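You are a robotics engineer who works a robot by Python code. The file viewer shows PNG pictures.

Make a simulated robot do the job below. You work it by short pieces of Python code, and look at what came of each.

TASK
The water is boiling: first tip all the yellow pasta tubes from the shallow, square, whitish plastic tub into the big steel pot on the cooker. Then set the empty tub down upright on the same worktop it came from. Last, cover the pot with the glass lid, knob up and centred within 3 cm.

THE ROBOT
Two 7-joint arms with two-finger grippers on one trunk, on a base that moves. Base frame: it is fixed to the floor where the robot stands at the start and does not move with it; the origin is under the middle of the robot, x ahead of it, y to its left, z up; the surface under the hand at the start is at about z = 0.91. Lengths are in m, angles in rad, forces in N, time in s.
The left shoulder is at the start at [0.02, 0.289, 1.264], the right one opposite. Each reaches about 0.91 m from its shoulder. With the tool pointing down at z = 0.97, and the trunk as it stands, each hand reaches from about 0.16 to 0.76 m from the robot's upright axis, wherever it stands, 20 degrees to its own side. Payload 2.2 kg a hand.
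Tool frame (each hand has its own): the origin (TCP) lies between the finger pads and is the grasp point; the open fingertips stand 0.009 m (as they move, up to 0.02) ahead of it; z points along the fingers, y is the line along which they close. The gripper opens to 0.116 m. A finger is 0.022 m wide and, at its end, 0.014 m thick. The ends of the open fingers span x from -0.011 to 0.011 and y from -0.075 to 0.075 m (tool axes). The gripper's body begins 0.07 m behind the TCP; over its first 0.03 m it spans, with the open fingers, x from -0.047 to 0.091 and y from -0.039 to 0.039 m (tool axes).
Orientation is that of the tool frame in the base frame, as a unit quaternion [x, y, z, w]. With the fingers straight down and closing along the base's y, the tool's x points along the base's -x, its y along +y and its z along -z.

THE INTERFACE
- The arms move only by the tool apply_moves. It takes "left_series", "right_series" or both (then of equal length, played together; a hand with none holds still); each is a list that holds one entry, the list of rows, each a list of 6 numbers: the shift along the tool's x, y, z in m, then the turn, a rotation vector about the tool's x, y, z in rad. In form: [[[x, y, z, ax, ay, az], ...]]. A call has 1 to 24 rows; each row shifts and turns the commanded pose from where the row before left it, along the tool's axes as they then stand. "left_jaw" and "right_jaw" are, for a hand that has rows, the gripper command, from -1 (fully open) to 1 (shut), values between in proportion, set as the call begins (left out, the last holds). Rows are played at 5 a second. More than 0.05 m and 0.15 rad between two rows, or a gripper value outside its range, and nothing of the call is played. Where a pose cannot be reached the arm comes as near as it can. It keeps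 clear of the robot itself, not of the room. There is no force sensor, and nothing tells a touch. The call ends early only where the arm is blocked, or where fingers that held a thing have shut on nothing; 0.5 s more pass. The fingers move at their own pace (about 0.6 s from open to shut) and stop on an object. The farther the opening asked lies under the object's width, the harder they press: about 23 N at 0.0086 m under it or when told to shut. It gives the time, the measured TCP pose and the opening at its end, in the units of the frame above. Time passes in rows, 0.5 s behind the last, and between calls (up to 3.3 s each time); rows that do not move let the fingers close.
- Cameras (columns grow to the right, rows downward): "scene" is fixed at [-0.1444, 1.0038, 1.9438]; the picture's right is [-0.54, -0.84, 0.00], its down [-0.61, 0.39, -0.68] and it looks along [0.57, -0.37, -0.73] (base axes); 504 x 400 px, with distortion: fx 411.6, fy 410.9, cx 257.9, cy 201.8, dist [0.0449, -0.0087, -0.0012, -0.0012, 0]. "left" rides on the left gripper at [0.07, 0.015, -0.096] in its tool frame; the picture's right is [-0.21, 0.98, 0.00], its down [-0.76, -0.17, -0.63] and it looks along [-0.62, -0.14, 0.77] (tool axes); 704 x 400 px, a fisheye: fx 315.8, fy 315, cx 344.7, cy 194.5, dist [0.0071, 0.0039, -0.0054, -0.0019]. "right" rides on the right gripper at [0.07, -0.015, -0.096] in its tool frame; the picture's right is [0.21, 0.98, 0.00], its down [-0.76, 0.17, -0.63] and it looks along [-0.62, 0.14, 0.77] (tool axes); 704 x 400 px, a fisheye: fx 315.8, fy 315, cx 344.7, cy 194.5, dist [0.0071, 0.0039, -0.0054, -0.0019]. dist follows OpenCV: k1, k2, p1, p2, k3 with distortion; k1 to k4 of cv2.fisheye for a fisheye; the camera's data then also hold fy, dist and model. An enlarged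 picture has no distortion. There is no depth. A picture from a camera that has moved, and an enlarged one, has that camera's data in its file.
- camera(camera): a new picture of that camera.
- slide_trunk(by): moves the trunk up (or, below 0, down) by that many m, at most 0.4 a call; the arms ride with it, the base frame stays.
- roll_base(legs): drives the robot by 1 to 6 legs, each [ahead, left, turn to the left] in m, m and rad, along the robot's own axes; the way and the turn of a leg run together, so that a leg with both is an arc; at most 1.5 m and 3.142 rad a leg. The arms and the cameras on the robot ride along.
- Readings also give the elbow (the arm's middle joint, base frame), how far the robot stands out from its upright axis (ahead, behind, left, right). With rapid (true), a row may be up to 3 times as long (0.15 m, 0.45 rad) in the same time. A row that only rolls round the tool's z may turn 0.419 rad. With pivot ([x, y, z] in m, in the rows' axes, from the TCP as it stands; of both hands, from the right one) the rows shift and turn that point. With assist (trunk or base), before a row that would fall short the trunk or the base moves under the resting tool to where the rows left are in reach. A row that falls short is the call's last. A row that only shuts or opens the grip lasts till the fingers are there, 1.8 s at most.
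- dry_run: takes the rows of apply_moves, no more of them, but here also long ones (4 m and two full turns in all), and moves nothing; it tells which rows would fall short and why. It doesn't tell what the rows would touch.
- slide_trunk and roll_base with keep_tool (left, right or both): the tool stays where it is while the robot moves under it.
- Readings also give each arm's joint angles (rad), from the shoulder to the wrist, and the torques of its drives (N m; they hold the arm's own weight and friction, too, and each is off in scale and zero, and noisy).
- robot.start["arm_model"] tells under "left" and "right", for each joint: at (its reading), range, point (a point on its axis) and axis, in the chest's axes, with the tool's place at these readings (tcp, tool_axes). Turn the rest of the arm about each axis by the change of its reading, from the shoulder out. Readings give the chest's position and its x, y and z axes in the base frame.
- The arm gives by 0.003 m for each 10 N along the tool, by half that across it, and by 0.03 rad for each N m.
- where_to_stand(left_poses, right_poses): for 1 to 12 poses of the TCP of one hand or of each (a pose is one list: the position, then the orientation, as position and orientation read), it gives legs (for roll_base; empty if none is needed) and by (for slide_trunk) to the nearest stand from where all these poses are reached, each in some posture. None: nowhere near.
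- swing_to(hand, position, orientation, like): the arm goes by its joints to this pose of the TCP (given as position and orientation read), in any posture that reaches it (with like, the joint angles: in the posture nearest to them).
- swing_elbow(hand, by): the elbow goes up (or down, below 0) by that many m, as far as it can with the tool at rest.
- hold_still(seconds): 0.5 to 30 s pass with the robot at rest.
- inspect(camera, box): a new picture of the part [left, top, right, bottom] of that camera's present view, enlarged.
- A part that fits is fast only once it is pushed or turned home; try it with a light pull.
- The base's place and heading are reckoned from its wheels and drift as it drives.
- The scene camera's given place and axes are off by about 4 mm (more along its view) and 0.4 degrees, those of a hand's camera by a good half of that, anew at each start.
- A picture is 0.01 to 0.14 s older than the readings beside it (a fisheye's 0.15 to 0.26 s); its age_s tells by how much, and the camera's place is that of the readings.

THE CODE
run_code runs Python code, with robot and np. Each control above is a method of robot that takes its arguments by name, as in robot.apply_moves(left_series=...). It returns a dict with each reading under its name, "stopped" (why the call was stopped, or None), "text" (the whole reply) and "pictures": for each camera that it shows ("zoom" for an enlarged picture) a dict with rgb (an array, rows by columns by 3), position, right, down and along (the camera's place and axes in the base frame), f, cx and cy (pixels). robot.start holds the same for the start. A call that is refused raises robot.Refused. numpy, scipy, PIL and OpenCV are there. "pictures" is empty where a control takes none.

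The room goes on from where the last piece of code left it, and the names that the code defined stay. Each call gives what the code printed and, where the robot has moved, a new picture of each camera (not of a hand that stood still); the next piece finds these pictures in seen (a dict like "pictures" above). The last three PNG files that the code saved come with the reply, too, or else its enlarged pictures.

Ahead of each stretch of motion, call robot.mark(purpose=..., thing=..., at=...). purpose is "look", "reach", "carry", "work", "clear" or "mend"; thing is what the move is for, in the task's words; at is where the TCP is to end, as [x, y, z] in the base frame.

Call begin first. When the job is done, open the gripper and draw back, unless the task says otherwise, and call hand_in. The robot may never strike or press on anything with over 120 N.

Request:
begin()

```text
The code runs in /workdir/runs/start0.
time: 0.0
left_position: [0.3542, 0.5186, 1.3806]
left_orientation: [0.001, 1.0, 0.0, -0.001]
left_width: 0.1143
left_joint angles: [2.887, -0.154, -0.876, 1.672, 0.295, -1.422, -0.894]
left_joint torques: [11.5, -4.85, -3.57, -7.94, 0.04, -0.03, 0.0]
left_elbow: [0.1302, 0.2545, 1.6107]
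right_position: [0.398, 0.054, 1.3804]
right_orientation: [0.0, 1.0, 0.0, 0.001]
right_width: 0.1145
right_joint angles: [2.735, -0.15, 0.895, 1.272, -0.227, -1.497, 0.901]
right_joint torques: [11.39, 8.38, 2.42, -5.89, 0.0, 0.06, -0.13]
right_elbow: [0.1789, -0.2131, 1.5852]
trunk travel left (down, up): [-0.407, 0.083]
robot x, y, heading: [0.0012, -0.0028, -0.001]
stands out: [0.452, 0.275, 0.592, 0.351]
chest position: [0.0032, 0.002, 1.2637]
chest axes: [[1.0, 0.0, -0.0029], [0.0, 1.0, -0.0023], [0.0029, 0.0023, 1.0]]
at 0 s; pictures: scene, right, left
```

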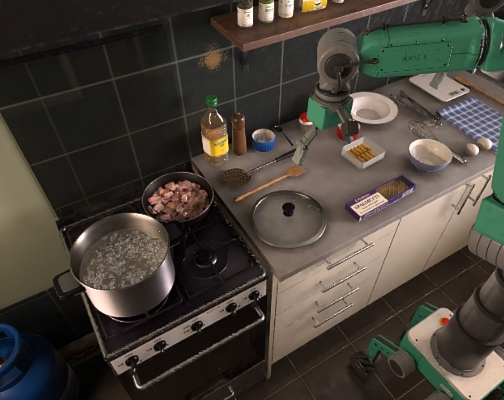

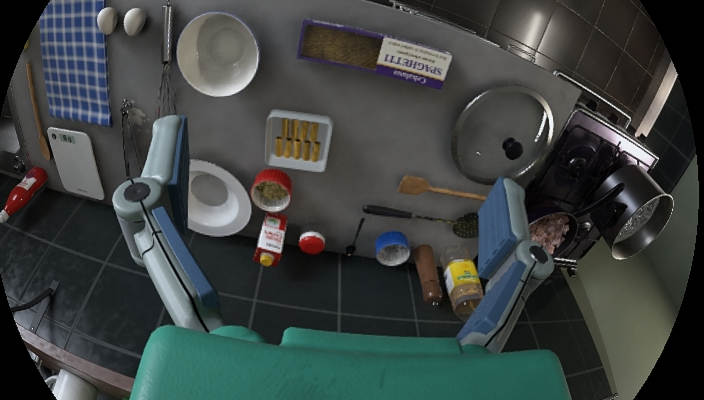

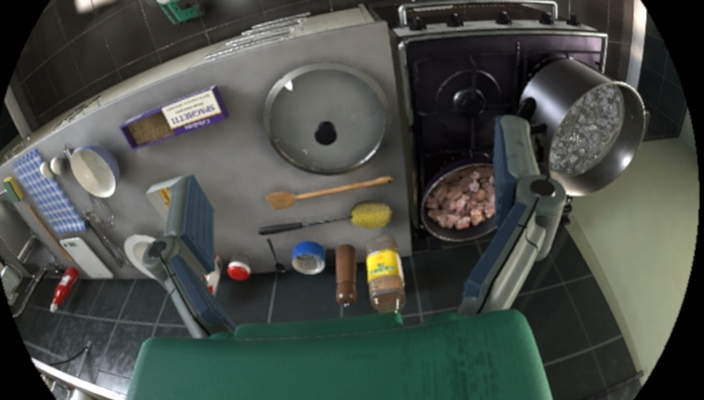

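```python
import json
s=robot.start
for k,v in s.items():
    if k not in('pictures','text'): print(k,v)
for c,p in s['pictures'].items():
    print(c,{k:v for k,v in p.items() if k!='rgb'})
r=robot.inspect(camera='scene',box=[320,100,420,180]); z1=r['pictures']['zoom']
print({k:v for k,v in z1.items() if k!='rgb'}, z1['rgb'].shape)
r=robot.inspect(camera='right',box=[240,90,360,200]); z2=r['pictures']['zoom']
print({k:v for k,v in z2.items() if k!='rgb'}, z2['rgb'].shape)
r=robot.inspect(camera='scene',box=[40,160,340,400]); z3=r['pictures']['zoom']
```

```text
stopped None
time 0.0
left_position [0.3542, 0.5186, 1.3806]
left_orientation [0.001, 1.0, 0.0, -0.001]
left_width 0.1143
left_joint angles [2.887, -0.154, -0.876, 1.672, 0.295, -1.422, -0.894]
left_joint torques [11.5, -4.85, -3.57, -7.94, 0.04, -0.03, 0.0]
left_elbow [0.1302, 0.2545, 1.6107]
right_position [0.398, 0.054, 1.3804]
right_orientation [0.0, 1.0, 0.0, 0.001]
right_width 0.1145
right_joint angles [2.735, -0.15, 0.895, 1.272, -0.227, -1.497, 0.901]
right_joint torques [11.39, 8.38, 2.42, -5.89, 0.0, 0.06, -0.13]
right_elbow [0.1789, -0.2131, 1.5852]
trunk travel left (down, up) [-0.407, 0.083]
robot x, y, heading [0.0012, -0.0028, -0.001]
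stands out [0.452, 0.275, 0.592, 0.351]
chest position [0.0032, 0.002, 1.2637]
chest axes [[1.0, 0.0, -0.0029], [0.0, 1.0, -0.0023], [0.0029, 0.0023, 1.0]]
arm_model {'left': {'at': [2.88712, -0.15394, -0.87668, 1.6729, 0.29566, -1.42332, -0.89308], 'range': [[-1.15192, 2.96706], [-0.40143, 2.56563], [-2.56563, 2.56563], [0.03491, 2.51327], [-2.86234, 2.86234], [-2.00713, 2.00713], [-3.00197, 3.00197]], 'point': [[0.0163, 0.2128, 0.0016], [0.0163, 0.2857, 0.0017], [0.0431, 0.2687, 0.1062], [0.1261, 0.2528, 0.3486], [0.2025, 0.3334, 0.3631], [0.3443, 0.5097, 0.331], [0.3446, 0.5099, 0.276]], 'axis': [[0.0, -1.0, -0.0023], [-0.9685, -0.0006, 0.2489], [-0.246, 0.1556, -0.9567], [-0.72, 0.6314, 0.2878], [-0.6204, -0.7716, 0.1405], [0.7794, -0.6266, 0.0006], [-0.0046, -0.0047, 1.0]], 'slides': [False, False, False, False, False, False, False], 'tcp': [0.3453, 0.5106, 0.1234], 'tool_axes': [[-1.0, -0.0005, -0.0046], [-0.0005, 1.0, 0.0047], [0.0046, 0.0047, -1.0]]}, 'right': {'at': [2.73563, -0.14957, 0.89605, 1.27182, -0.22619, -1.49767, 0.90094], 'range': [[-1.15192, 2.96706], [-0.40143, 2.56563], [-2.56563, 2.56563], [0.03491, 2.51327], [-2.86234, 2.86234], [-2.00713, 2.00713], [-3.00197, 3.00197]], 'point': [[0.0163, -0.2185, 0.0006], [0.0163, -0.2914, 0.0004], [0.0586, -0.2754, 0.0998], [0.174, -0.2138, 0.3207], [0.2473, -0.1325, 0.344], [0.389, 0.0462, 0.3287], [0.3893, 0.0464, 0.2737]], 'axis': [[0.0, -1.0, -0.0023], [0.9199, 0.0009, -0.3922], [0.3878, 0.1469, 0.91], [-0.7548, 0.6172, 0.222], [0.6198, 0.7819, -0.0666], [0.7837, -0.6211, 0.0017], [0.0054, 0.004, -1.0]], 'slides': [False, False, False, False, False, False, False], 'tcp': [0.3901, 0.047, 0.1211], 'tool_axes': [[-1.0, 0.0003, -0.0054], [0.0003, 1.0, 0.004], [0.0054, 0.004, -1.0]]}}
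scene {'position': array([-0.1444,  1.0038,  1.9438]), 'right': array([-0.5403, -0.8415,  0.    ]), 'down': array([-0.6145,  0.3945, -0.6832]), 'along': array([ 0.5749, -0.3691, -0.7303]), 'f': 411.6, 'cx': 257.9, 'cy': 201.8, 'fy': 410.9, 'dist': array([ 0.0449, -0.0087, -0.0012, -0.0012,  0.    ]), 'model': 'radial', 'age_s': 0.081}
right {'position': array([0.3286, 0.0368, 1.4762]), 'right': array([-2.152e-01,  9.766e-01,  1.000e-04]), 'down': array([0.7576, 0.167 , 0.631 ]), 'along': array([ 0.6162,  0.1359, -0.7757]), 'f': 315.8, 'cx': 344.7, 'cy': 194.5, 'fy': 315.0, 'dist': array([ 0.0071,  0.0039, -0.0054, -0.0019]), 'model': 'fisheye', 'age_s': 0.199}
left {'position': array([0.2845, 0.5321, 1.4753]), 'right': array([ 0.2131,  0.977 , -0.0012]), 'down': array([ 0.758 , -0.1645,  0.6312]), 'along': array([ 0.6165, -0.1354, -0.7756]), 'f': 315.8, 'cx': 344.7, 'cy': 194.5, 'fy': 315.0, 'dist': array([ 0.0071,  0.0039, -0.0054, -0.0019]), 'model': 'fisheye', 'age_s': 0.225}
{'position': array([-0.1444,  1.0038,  1.9438]), 'right': array([-0.5403, -0.8415,  0.    ]), 'down': array([-0.6145,  0.3945, -0.6832]), 'along': array([ 0.5749, -0.3691, -0.7303]), 'f': 2036.6, 'cx': -299.9, 'cy': 502.4, 'age_s': 0.081} (396, 504, 3)
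{'position': array([0.3286, 0.0368, 1.4762]), 'right': array([-2.152e-01,  9.766e-01,  1.000e-04]), 'down': array([0.7576, 0.167 , 0.631 ]), 'along': array([ 0.6162,  0.1359, -0.7757]), 'f': 1725.9, 'cx': 616.7, 'cy': 644.9, 'age_s': 0.199} (704, 704, 3)
at 0 s; pictures: 002_zoom.png, 003_zoom.png, 004_zoom.png
```

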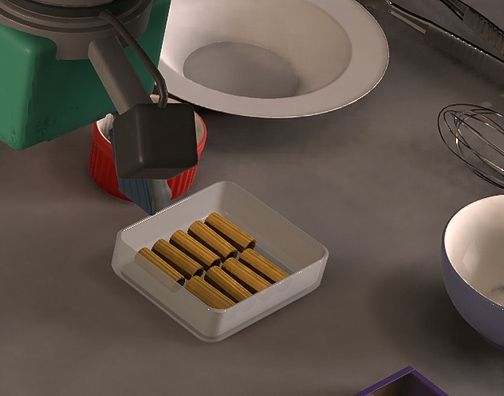

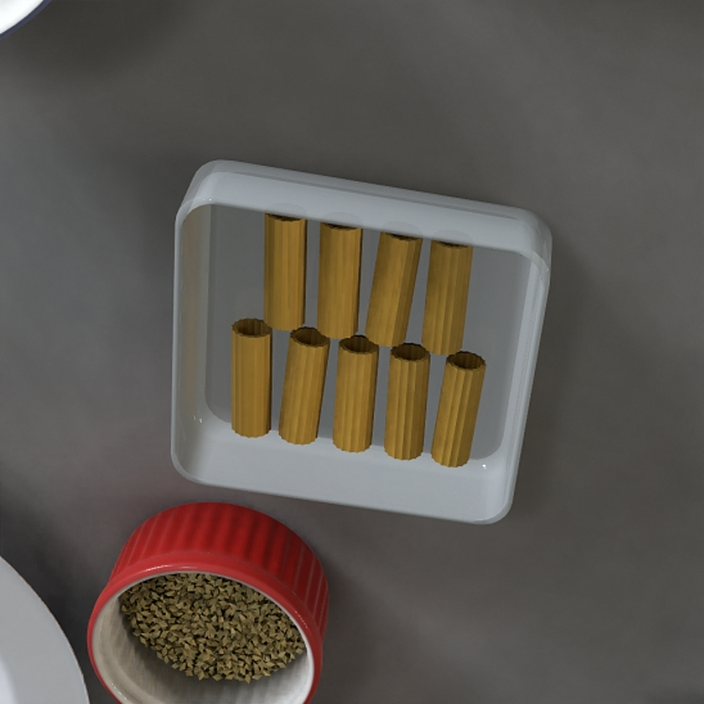

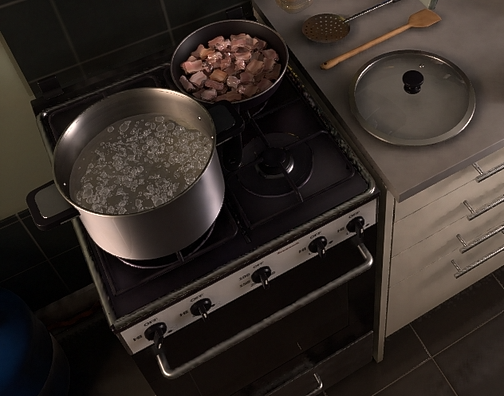

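```python
import cv2
from PIL import Image
from scipy.spatial.transform import Rotation as R
from scipy.optimize import least_squares
def axes(p): return np.array([p['right'],p['down'],p['along']]).T
def ray(p,u,v):
    fx=p['f'];fy=p.get('fy',fx)
    K=np.array([[fx,0,p['cx']],[0,fy,p['cy']],[0,0,1.]])
    pt=np.array([[[u,v]]],float)
    m=p.get('model')
    if m=='fisheye': x=cv2.fisheye.undistortPoints(pt,K,np.array(p['dist'],float))[0,0]
    elif m=='radial': x=cv2.undistortPoints(pt,K,np.array(p['dist'],float))[0,0]
    else: x=np.array([(u-p['cx'])/fx,(v-p['cy'])/fy])
    d=axes(p)@np.array([x[0],x[1],1]); return d/np.linalg.norm(d)
def proj(p,X):
    X=np.atleast_2d(np.array(X,float)); c=(X-p['position'])@axes(p)
    fx=p['f'];fy=p.get('fy',fx)
    K=np.array([[fx,0,p['cx']],[0,fy,p['cy']],[0,0,1.]])
    m=p.get('model')
    if m=='fisheye': return cv2.fisheye.projectPoints(c[None],np.zeros(3),np.zeros(3),K,np.array(p['dist'],float))[0][0]
    d=np.array(p['dist'],float) if m=='radial' else np.zeros(5)
    return cv2.projectPoints(c,np.zeros(3),np.zeros(3),K,d)[0][:,0]
def onz(p,u,v,z):
    d=ray(p,u,v); return p['position']+d*(z-p['position'][2])/d[2]
def tri(obs):
    A=np.zeros((3,3));b=np.zeros(3)
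    for p,u,v in obs:
        d=ray(p,u,v);M=np.eye(3)-np.outer(d,d);A+=M;b+=M@p['position']
    X=np.linalg.solve(A,b)
    return X,[float(np.linalg.norm(np.cross(X-p['position'],ray(p,u,v)))) for p,u,v in obs]
def zoom(c,box):
    return robot.inspect(camera=c,box=box)['pictures']['zoom']
def save(p,name,s=1):
    im=Image.fromarray(p['rgb'] if isinstance(p,dict) else p); 
    if s!=1: im=im.resize((int(im.width*s),int(im.height*s)),Image.LANCZOS)
    im.save(name)
np.set_printoptions(precision=4,suppress=True)
S0=s['pictures']
zl_s=zoom('scene',[240,178,340,258]); zl_l=zoom('left',[255,50,400,185]); zl_r=zoom('right',[440,70,570,200])
save(zl_s,'a.png',2);save(zl_l,'b.png');save(zl_r,'c.png')
```

```text
at 0 s; pictures: a.png, b.png, c.png
```

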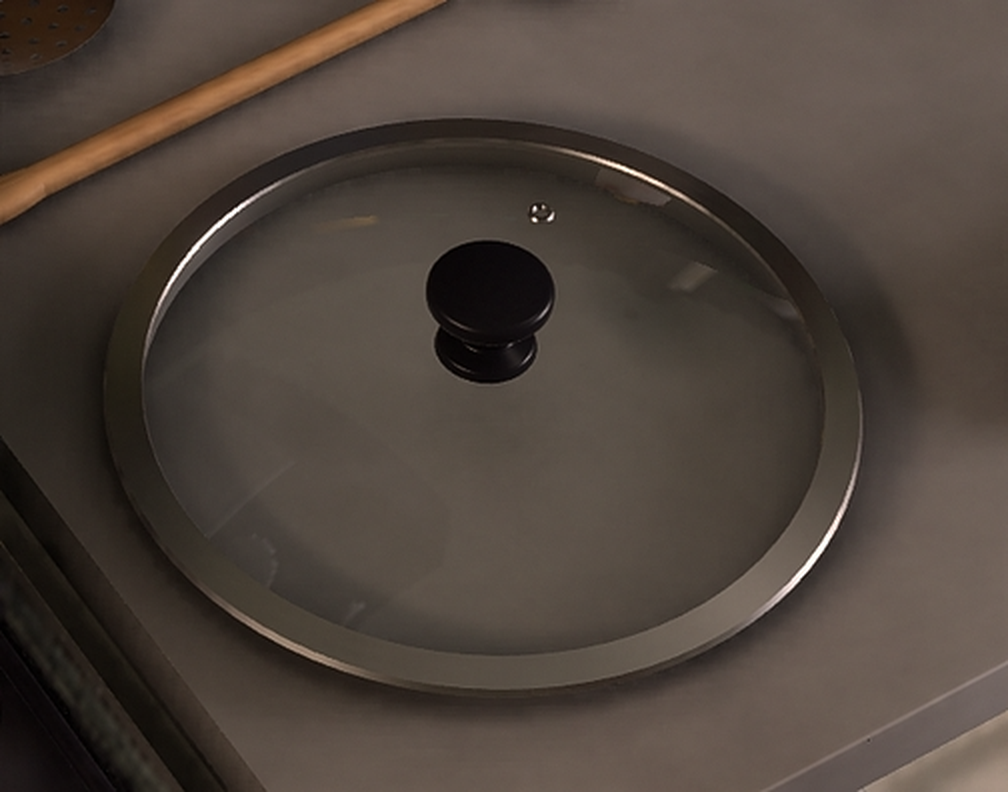

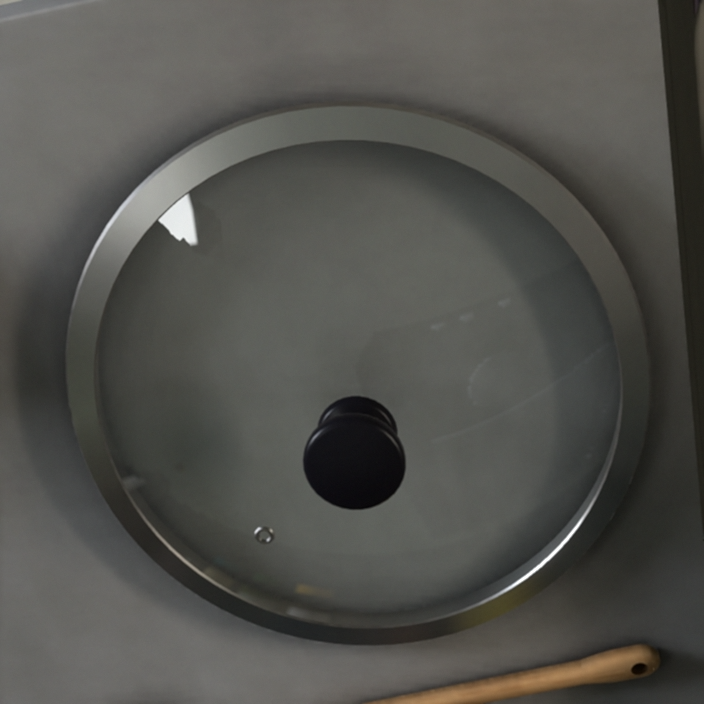

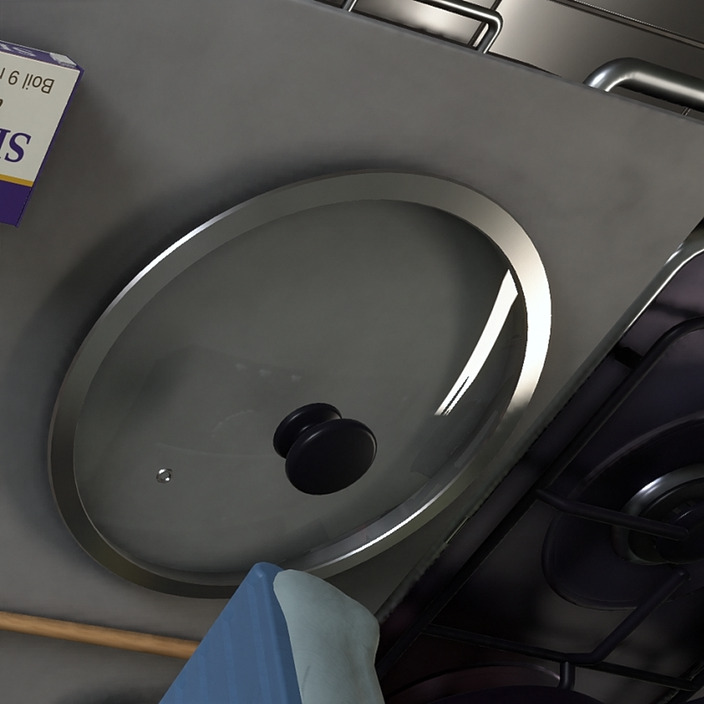

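```python
print('vent',tri([(zl_s,541/2,213/2),(zl_l,264,535),(zl_r,164,475)]))
print('vent lr',tri([(zl_l,264,535),(zl_r,164,475)]))
print('vent ls',tri([(zl_l,264,535),(zl_s,541/2,213/2)]))
print('knob',tri([(zl_s,490/2,288/2),(zl_l,354.5,463),(zl_r,333,458)]))
zp_s=zoom('scene',[45,200,195,330]); zp_l=zoom('left',[510,45,660,205]); zp_r=zoom('right',[585,155,685,270])
save(zp_s,'a.png',2);save(zp_l,'b.png');save(zp_r,'c.png')
for z in (zp_s,zp_l,zp_r): print({k:v for k,v in z.items() if k!='rgb'}, z['rgb'].shape)
```

```text
vent (array([0.59 , 0.386, 0.935]), [0.002896951422562193, 0.0016658458211382097, 0.0014886885047177628])
vent lr (array([0.5881, 0.385 , 0.9357]), [0.0001573920952328139, 0.0001573920952327222])
vent ls (array([0.5923, 0.3849, 0.9327]), [0.0022032267494747704, 0.002203226749474678])
knob (array([0.5455, 0.4414, 0.9706]), [0.003172533420007259, 0.0018668062815433036, 0.0015338375002429522])
{'position': array([-0.1444,  1.0038,  1.9438]), 'right': array([-0.5403, -0.8415,  0.    ]), 'down': array([-0.6145,  0.3945, -0.6832]), 'along': array([ 0.5749, -0.3691, -0.7303]), 'f': 1255.9, 'cx': 667.9, 'cy': 5.3, 'age_s': 0.081} (396, 504, 3)
{'position': array([0.2845, 0.5321, 1.4753]), 'right': array([ 0.2131,  0.977 , -0.0012]), 'down': array([ 0.758 , -0.1645,  0.6312]), 'along': array([ 0.6165, -0.1354, -0.7756]), 'f': 576.8, 'cx': -332.3, 'cy': 583.2, 'age_s': 0.225} (704, 704, 3)
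{'position': array([0.3286, 0.0368, 1.4762]), 'right': array([-0.2152,  0.9766,  0.0001]), 'down': array([0.7576, 0.167 , 0.631 ]), 'along': array([ 0.6162,  0.1359, -0.7757]), 'f': 714.0, 'cx': -676.7, 'cy': 276.1, 'age_s': 0.199} (704, 704, 3)
at 0 s; pictures: a.png, b.png, c.png
```

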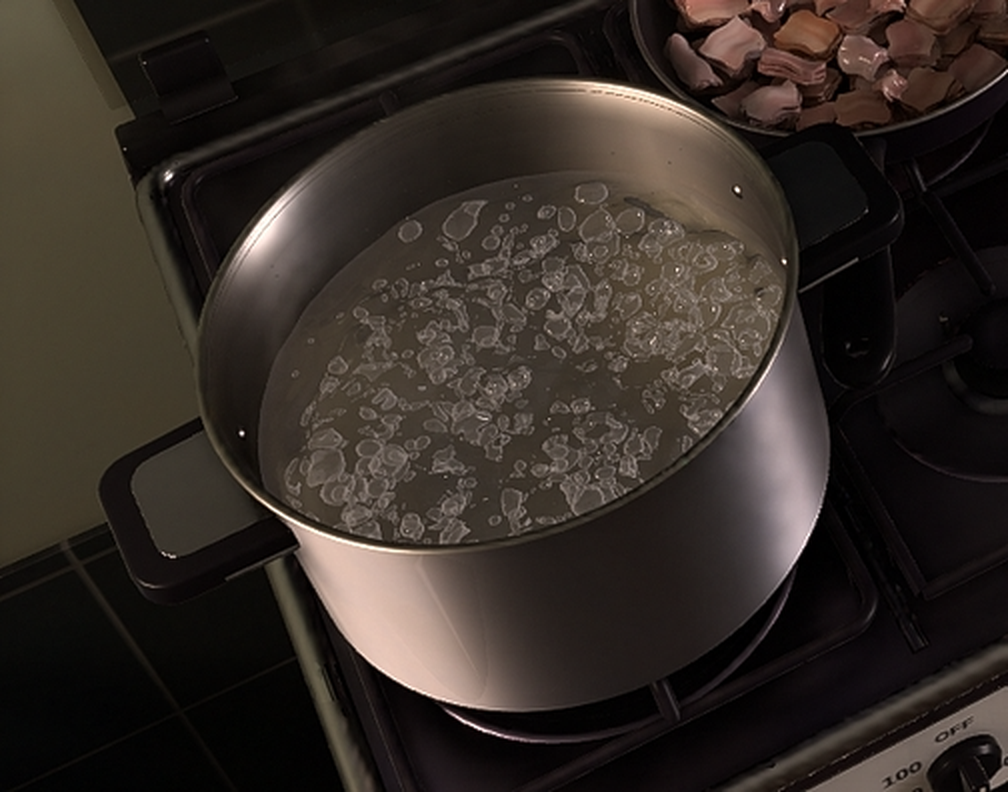

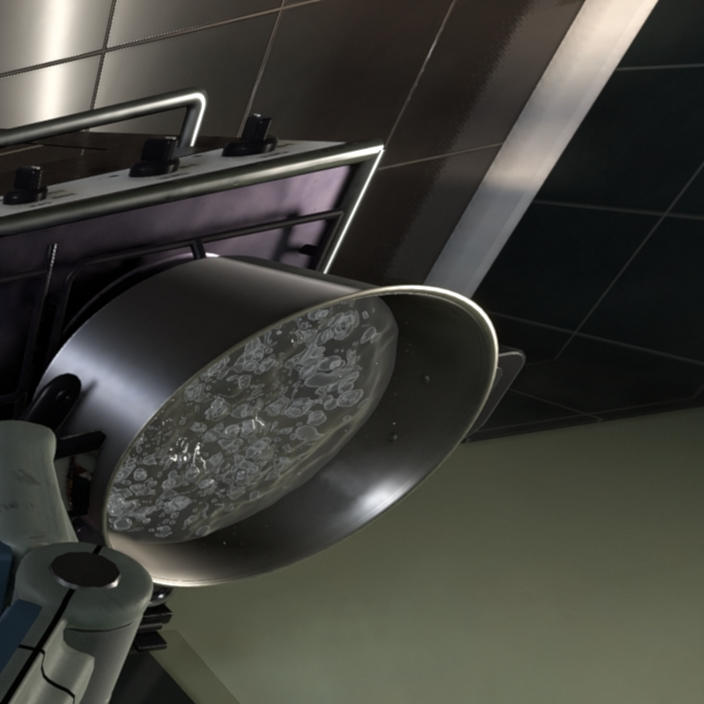

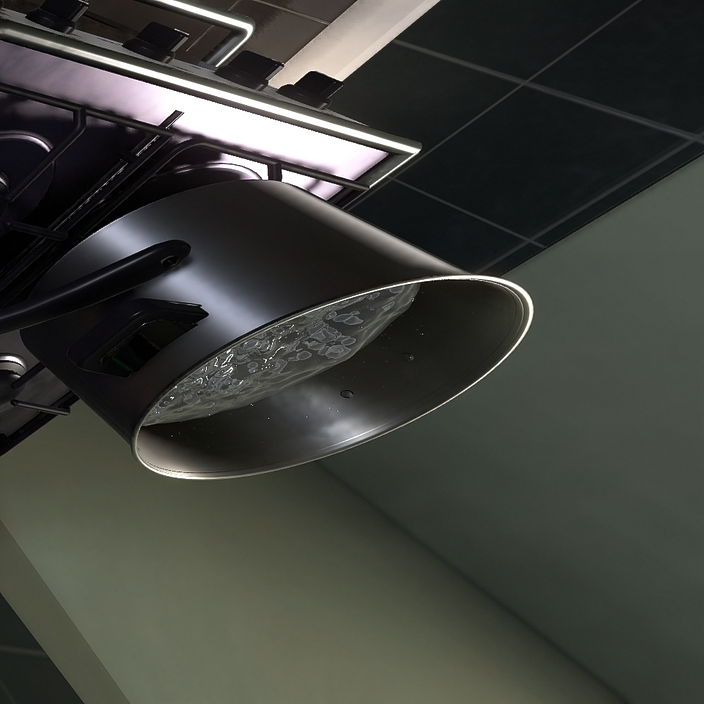

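```python
def fitcircle(obs,x0):
    def res(x):
        out=[]
        for p,pts in obs:
            for u,v in pts:
                P=onz(p,u,v,x[2]); out.append(np.hypot(P[0]-x[0],P[1]-x[1])-x[3])
        return out
    o=least_squares(res,x0); return o.x,np.abs(o.fun).max()
h=lambda L:[(u/2,v/2) for u,v in L]
ps=h([(197,365),(225,263),(300,180),(400,112),(555,78),(690,108),(770,170),(800,260),(770,366),(700,450),(600,512),(430,552),(290,521),(220,452)])
pl=[(103,520),(124,455),(200,371),(300,311),(415,286),(480,308),(499,355),(468,435),(400,502),(300,558),(185,586)]
pr=[(132,445),(160,397),(250,334),(350,297),(465,275),(520,286),(535,312),(500,363),(400,425),(300,463),(195,479),(150,470)]
print('all',fitcircle([(zp_s,ps),(zp_l,pl),(zp_r,pr)],[.55,1,1.1,.13]))
print('lr',fitcircle([(zp_l,pl),(zp_r,pr)],[.55,1,1.1,.13]))
print('sl',fitcircle([(zp_s,ps),(zp_l,pl)],[.55,1,1.1,.13]))
ls=h([(104,400),(140,275),(250,170),(455,117),(650,155),(790,255),(863,420),(820,555),(700,650),(505,696),(330,667),(170,560)])
ll=[(66,365),(100,238),(200,140),(350,103),(500,140),(610,245),(650,380),(610,515),(510,605),(365,645),(220,605),(110,500)]
lr=[(49,450),(80,345),(190,232),(300,183),(390,172),(500,212),(551,320),(510,440),(420,525),(210,598),(100,560)]
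print('lid',fitcircle([(zl_s,ls),(zl_l,ll),(zl_r,lr)],[.55,.44,.92,.13]))
print('lid lr',fitcircle([(zl_l,ll),(zl_r,lr)],[.55,.44,.92,.13]))
zt_s=zoom('scene',[332,128,394,177]); zt_r=zoom('right',[255,100,345,185]); zt_l=zoom('left',[130,165,200,235])
save(zt_s,'a.png',2);save(zt_r,'b.png',1.5);save(zt_l,'c.png')
```

```text
all (array([0.5938, 0.9541, 1.0684, 0.1255]), np.float64(0.007966581362813002))
lr (array([0.5904, 0.9496, 1.0708, 0.1246]), np.float64(0.005377042205831212))
sl (array([0.596 , 0.9548, 1.0658, 0.126 ]), np.float64(0.007009583578278633))
lid (array([0.546 , 0.4409, 0.9205, 0.1257]), np.float64(0.004355821213769442))
lid lr (array([0.5439, 0.44  , 0.9215, 0.1251]), np.float64(0.00314588179874678))
at 0 s; pictures: a.png, b.png, c.png
```

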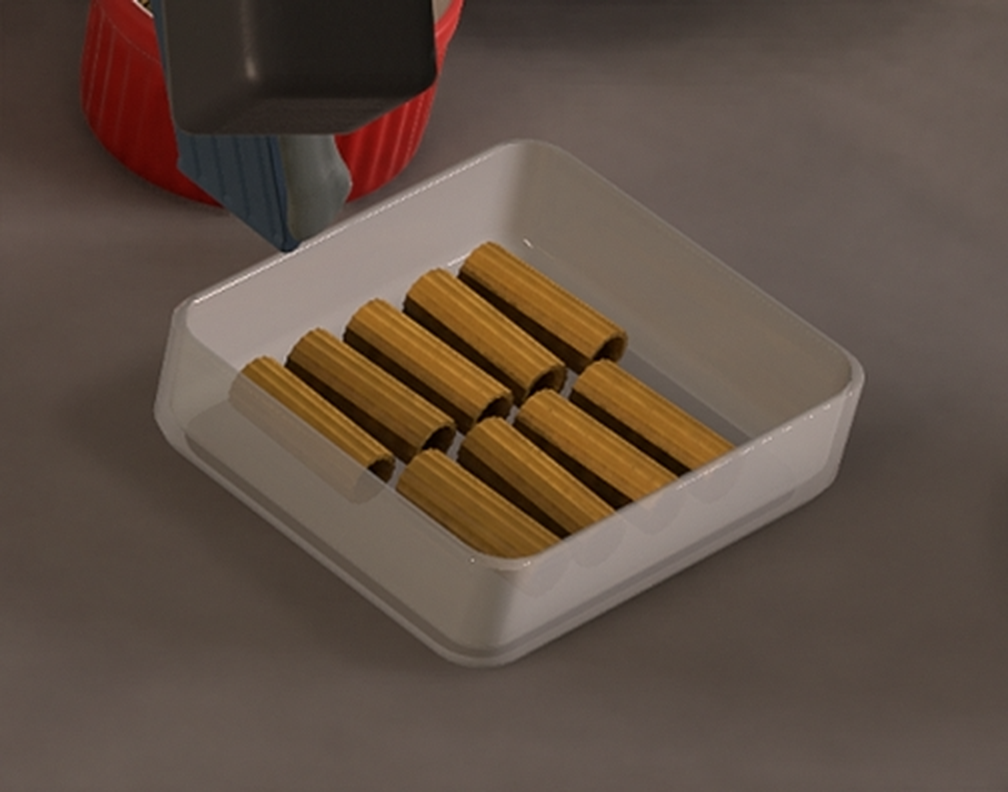

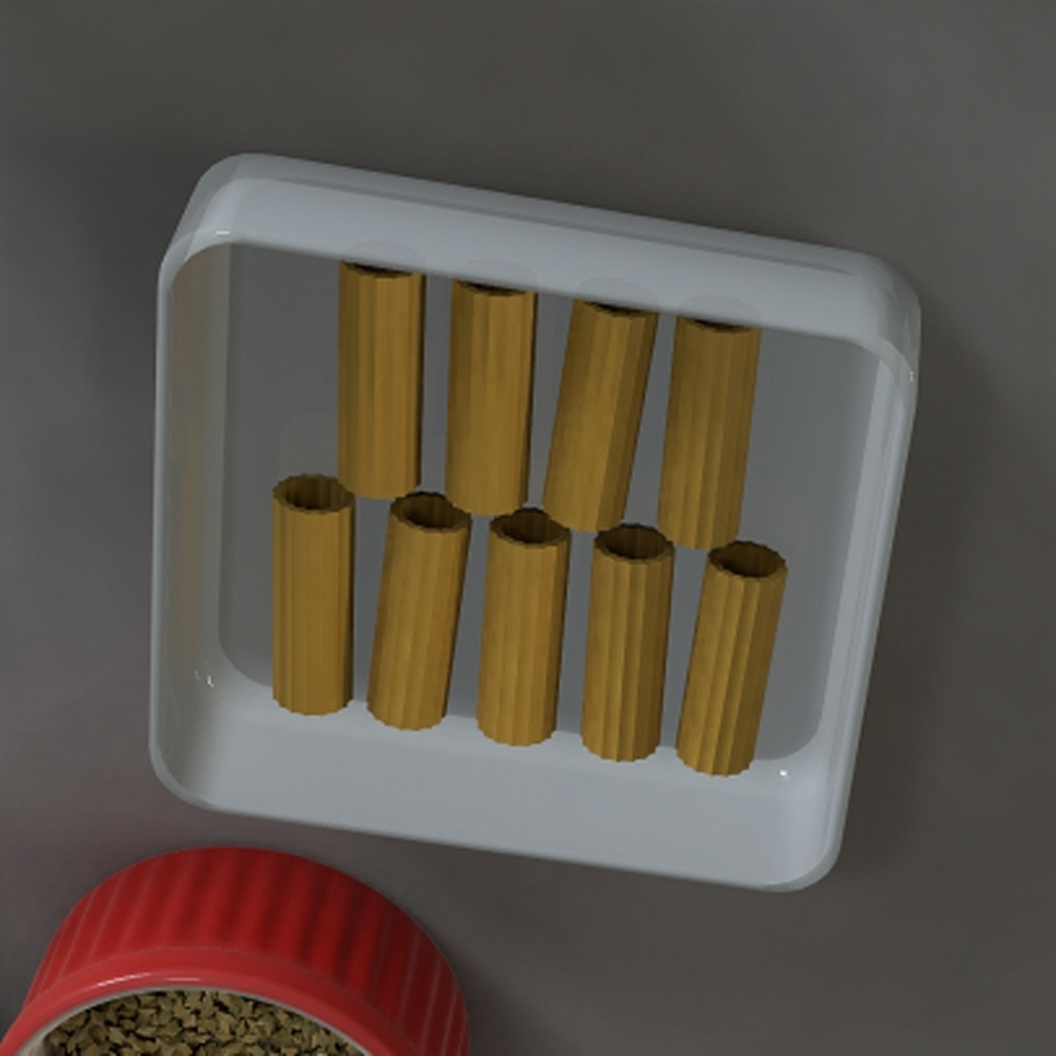

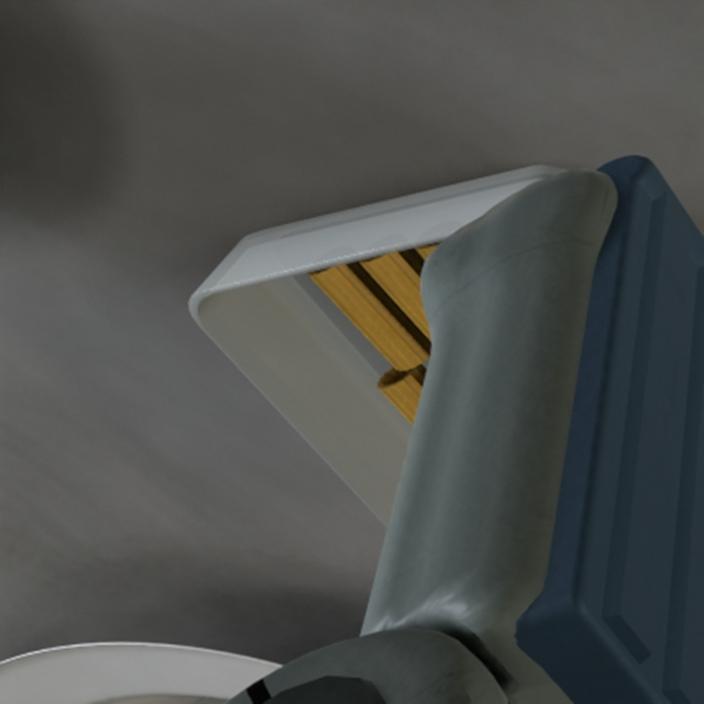

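```python
def sdsq(P,cx,cy,th,a,b,rc):
    c,s_=np.cos(th),np.sin(th); d=np.array([P[0]-cx,P[1]-cy]); q=np.abs(np.array([c*d[0]+s_*d[1],-s_*d[0]+c*d[1]]))-np.array([a-rc,b-rc])
    return np.linalg.norm(np.maximum(q,0))+min(q.max(),0)-rc
def fitsq(obs,x0):
    def res(x):
        return [sdsq(onz(p,u,v,x[2]),x[0],x[1],x[3],x[4],x[5],x[6]) for p,pts in obs for u,v in pts]
    o=least_squares(res,x0); return o.x,np.abs(o.fun).max()
ts=h([(195,295),(300,243),(400,192),(495,146),(525,139),(560,147),(650,210),(750,281),(845,350),(864,378),(845,402),(750,453),(640,512),(535,566),(500,571),(468,563),(380,499),(280,420),(185,345),(174,318)])
t15=lambda L:[(u/1.5,v/1.5) for u,v in L]
tr=t15([(158,290),(154,500),(149,740),(165,785),(205,808),(500,853),(770,891),(815,882),(838,848),(876,640),(913,400),(905,362),(870,338),(550,283),(235,231),(185,242)])
tl=[(188,305),(197,325),(290,425),(385,525),(215,287),(310,266),(420,243)]
print(fitsq([(zt_s,ts),(zt_r,tr),(zt_l,tl)],[.6,0,.94,0,.055,.055,.01]))
print(fitsq([(zt_r,tr),(zt_l,tl)],[.6,0,.94,0,.055,.055,.01]))
print(fitsq([(zt_s,ts),(zt_r,tr)],[.6,0,.94,0,.055,.055,.01]))
for u,v in t15([(250,152),(560,200),(860,252)]): print('bottom front', onz(zt_r,u,v,.91))
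for u,v in h([(165,440),(440,655),(520,658),(825,490)]): print('bottom s', onz(zt_s,u,v,.91))
for u,v in [(250,235),(535,165)]: print('bottom l', onz(zt_l,u,v,.91))
# ortho map
def ortho(p,z,xr=(0.25,1.05),yr=(-0.45,1.25),res=0.0015):
    xs=np.arange(xr[1],xr[0],-res); ys=np.arange(yr[1],yr[0],-res)
    Y,X=np.meshgrid(ys,xs); P=np.stack([X.ravel(),Y.ravel(),np.full(X.size,z)],1)
    uv=proj(p,P).astype(np.float32).reshape(X.shape+(2,))
    im=cv2.remap(np.ascontiguousarray(p['rgb']),uv[...,0],uv[...,1],cv2.INTER_CUBIC)
    for x in np.arange(np.ceil(xr[0]*10)/10,xr[1],.1):
        r_=int((xr[1]-x)/res); cv2.line(im,(0,r_),(im.shape[1],r_),(0,255,255),1); cv2.putText(im,'%.1f'%x,(0,r_),0,.4,(255,255,0))
    for y in np.arange(np.ceil(yr[0]*10)/10,yr[1],.1):
        c_=int((yr[1]-y)/res); cv2.line(im,(c_,0),(c_,im.shape[0]),(0,255,255),1); cv2.putText(im,'%.1f'%y,(c_,12),0,.4,(255,255,0))
    return im
save(ortho(S0['right'],.91),'a.png');save(ortho(S0['left'],.91),'b.png');save(ortho(S0['scene'],.91),'c.png')
```

```text
(array([ 0.6558,  0.0127,  0.9393,  0.0373,  0.0575,  0.0627, -0.0074]), np.float64(0.004493320969652374))
(array([-1.0425, -0.1841,  0.9585,  0.1155,  1.753 ,  0.0475, -0.0204]), np.float64(0.04085819663722991))
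(array([ 0.6563,  0.0127,  0.9386,  0.0383,  0.0576,  0.0624, -0.0059]), np.float64(0.0035737089759869493))
bottom front [ 0.5972 -0.0436  0.91  ]
bottom front [0.5945 0.009  0.91  ]
bottom front [0.5928 0.0609 0.91  ]
bottom s [0.701  0.0783 0.91  ]
bottom s [0.6087 0.0748 0.91  ]
bottom s [0.598  0.0601 0.91  ]
bottom s [ 0.6029 -0.0409  0.91  ]
bottom l [ 0.6002 -0.0449  0.91  ]
bottom l [0.5948 0.0601 0.91  ]
at 0 s; pictures: a.png, b.png, c.png
```

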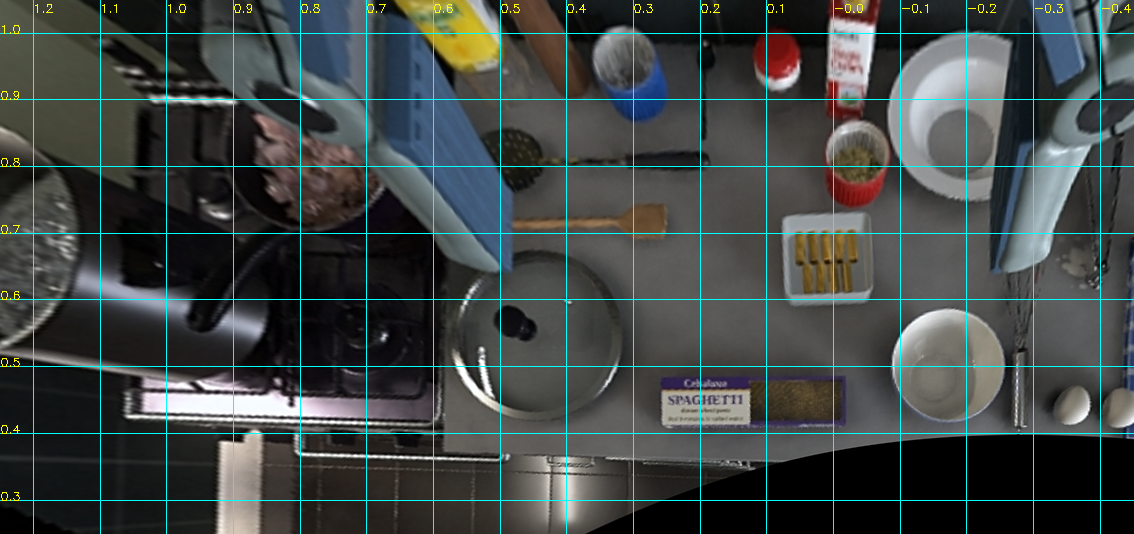

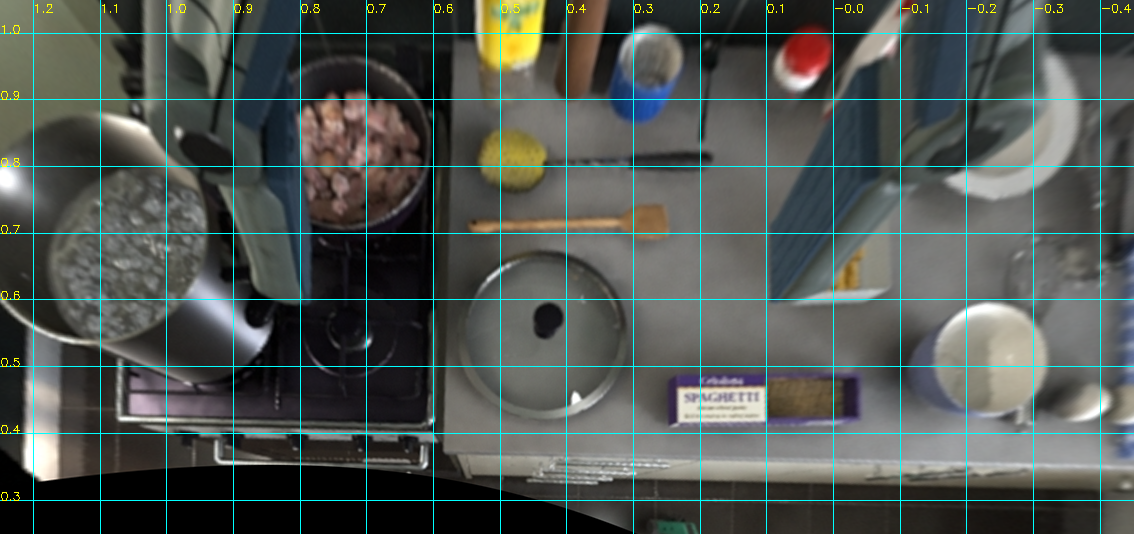

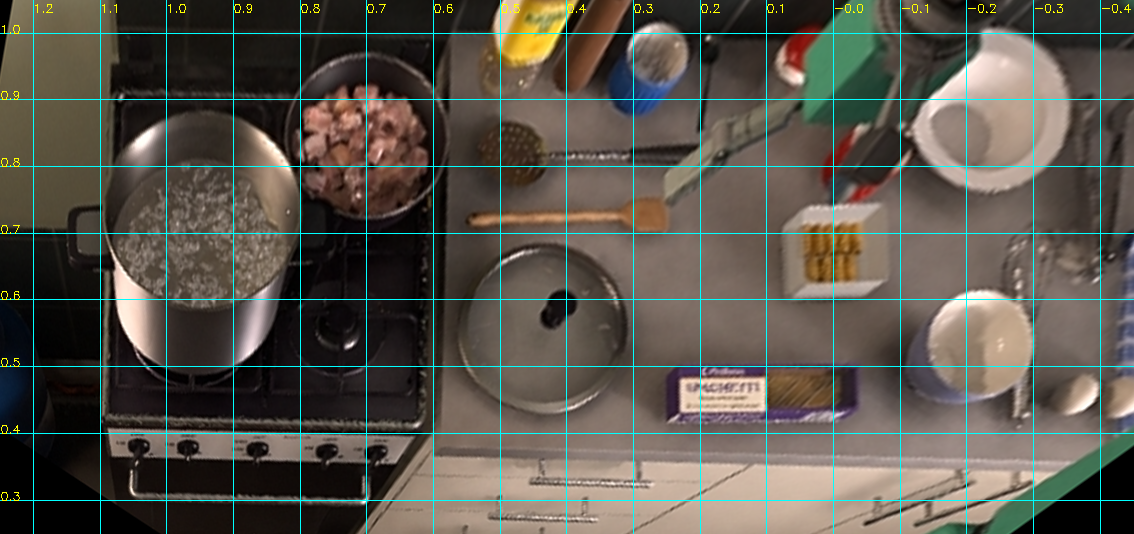

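```python
def bright(im,g=0.5): return (255*(im/255.)**g).astype(np.uint8)
save(bright(S0['scene']['rgb']),'a.png',2.2)
save(bright(S0['left']['rgb']),'b.png',2)
save(bright(S0['right']['rgb']),'c.png',2)
for u,v in [(585,0),(425,283),(660,0),(470,290)]: print(onz(zp_l,u,v,0))
def fitsq(obs,x0):
    def res(x):
        return [sdsq(onz(p,u,v,x[2]),x[0],x[1],x[3],x[4],x[5],x[6]) for p,pts in obs for u,v in pts]
    o=least_squares(res,x0,bounds=([-9,-9,0,-9,0.03,0.03,0.004],[9,9,9,9,.09,.09,.03])); return o.x,np.abs(o.fun).max()
for z in (.938,.942,.946):
  for p,pts in [(zt_s,ts),(zt_r,tr)]:
    o=least_squares(lambda x:[sdsq(onz(p,u,v,z),*x) for u,v in pts],[.655,.012,0.03,.06,.06,.012]); print(z,o.x,np.abs(o.fun).max())
  print([onz(zt_l,u,v,z)[:2] for u,v in tl])
```

```text
[0.4814 2.1835 0.    ]
[0.954  2.1772 0.    ]
[0.5103 2.3157 0.    ]
[0.9933 2.2883 0.    ]
0.938 [0.6587 0.0123 0.0365 0.0579 0.0634 0.0133] 0.0006644653870820014
0.938 [0.654  0.0124 0.039  0.0578 0.0633 0.0121] 0.00039351984905020704
[array([ 0.6048, -0.053 ]), array([ 0.6125, -0.0556]), array([ 0.6564, -0.0538]), array([ 0.704 , -0.0512]), array([ 0.6002, -0.0401]), array([ 0.5991, -0.006 ]), array([0.5984, 0.0325])]
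0.942 [0.6555 0.0163 0.0365 0.0576 0.0632 0.0133] 0.0006618248576683756
0.942 [0.6516 0.0126 0.039  0.0574 0.0628 0.012 ] 0.00039059549084419047
[array([ 0.6024, -0.0487]), array([ 0.6101, -0.0513]), array([ 0.6537, -0.0495]), array([ 0.7008, -0.0469]), array([ 0.5979, -0.0358]), array([ 0.5968, -0.002 ]), array([0.596 , 0.0363])]
0.946 [0.6523 0.0202 0.0365 0.0574 0.0629 0.0132] 0.000659180720940393
0.946 [0.6492 0.0127 0.039  0.0569 0.0624 0.0119] 0.0003876715414092187
[array([ 0.6   , -0.0443]), array([ 0.6077, -0.0469]), array([ 0.6509, -0.0451]), array([ 0.6977, -0.0426]), array([ 0.5955, -0.0316]), array([0.5945, 0.002 ]), array([0.5937, 0.04  ])]
at 0 s; pictures: a.png, b.png, c.png
```

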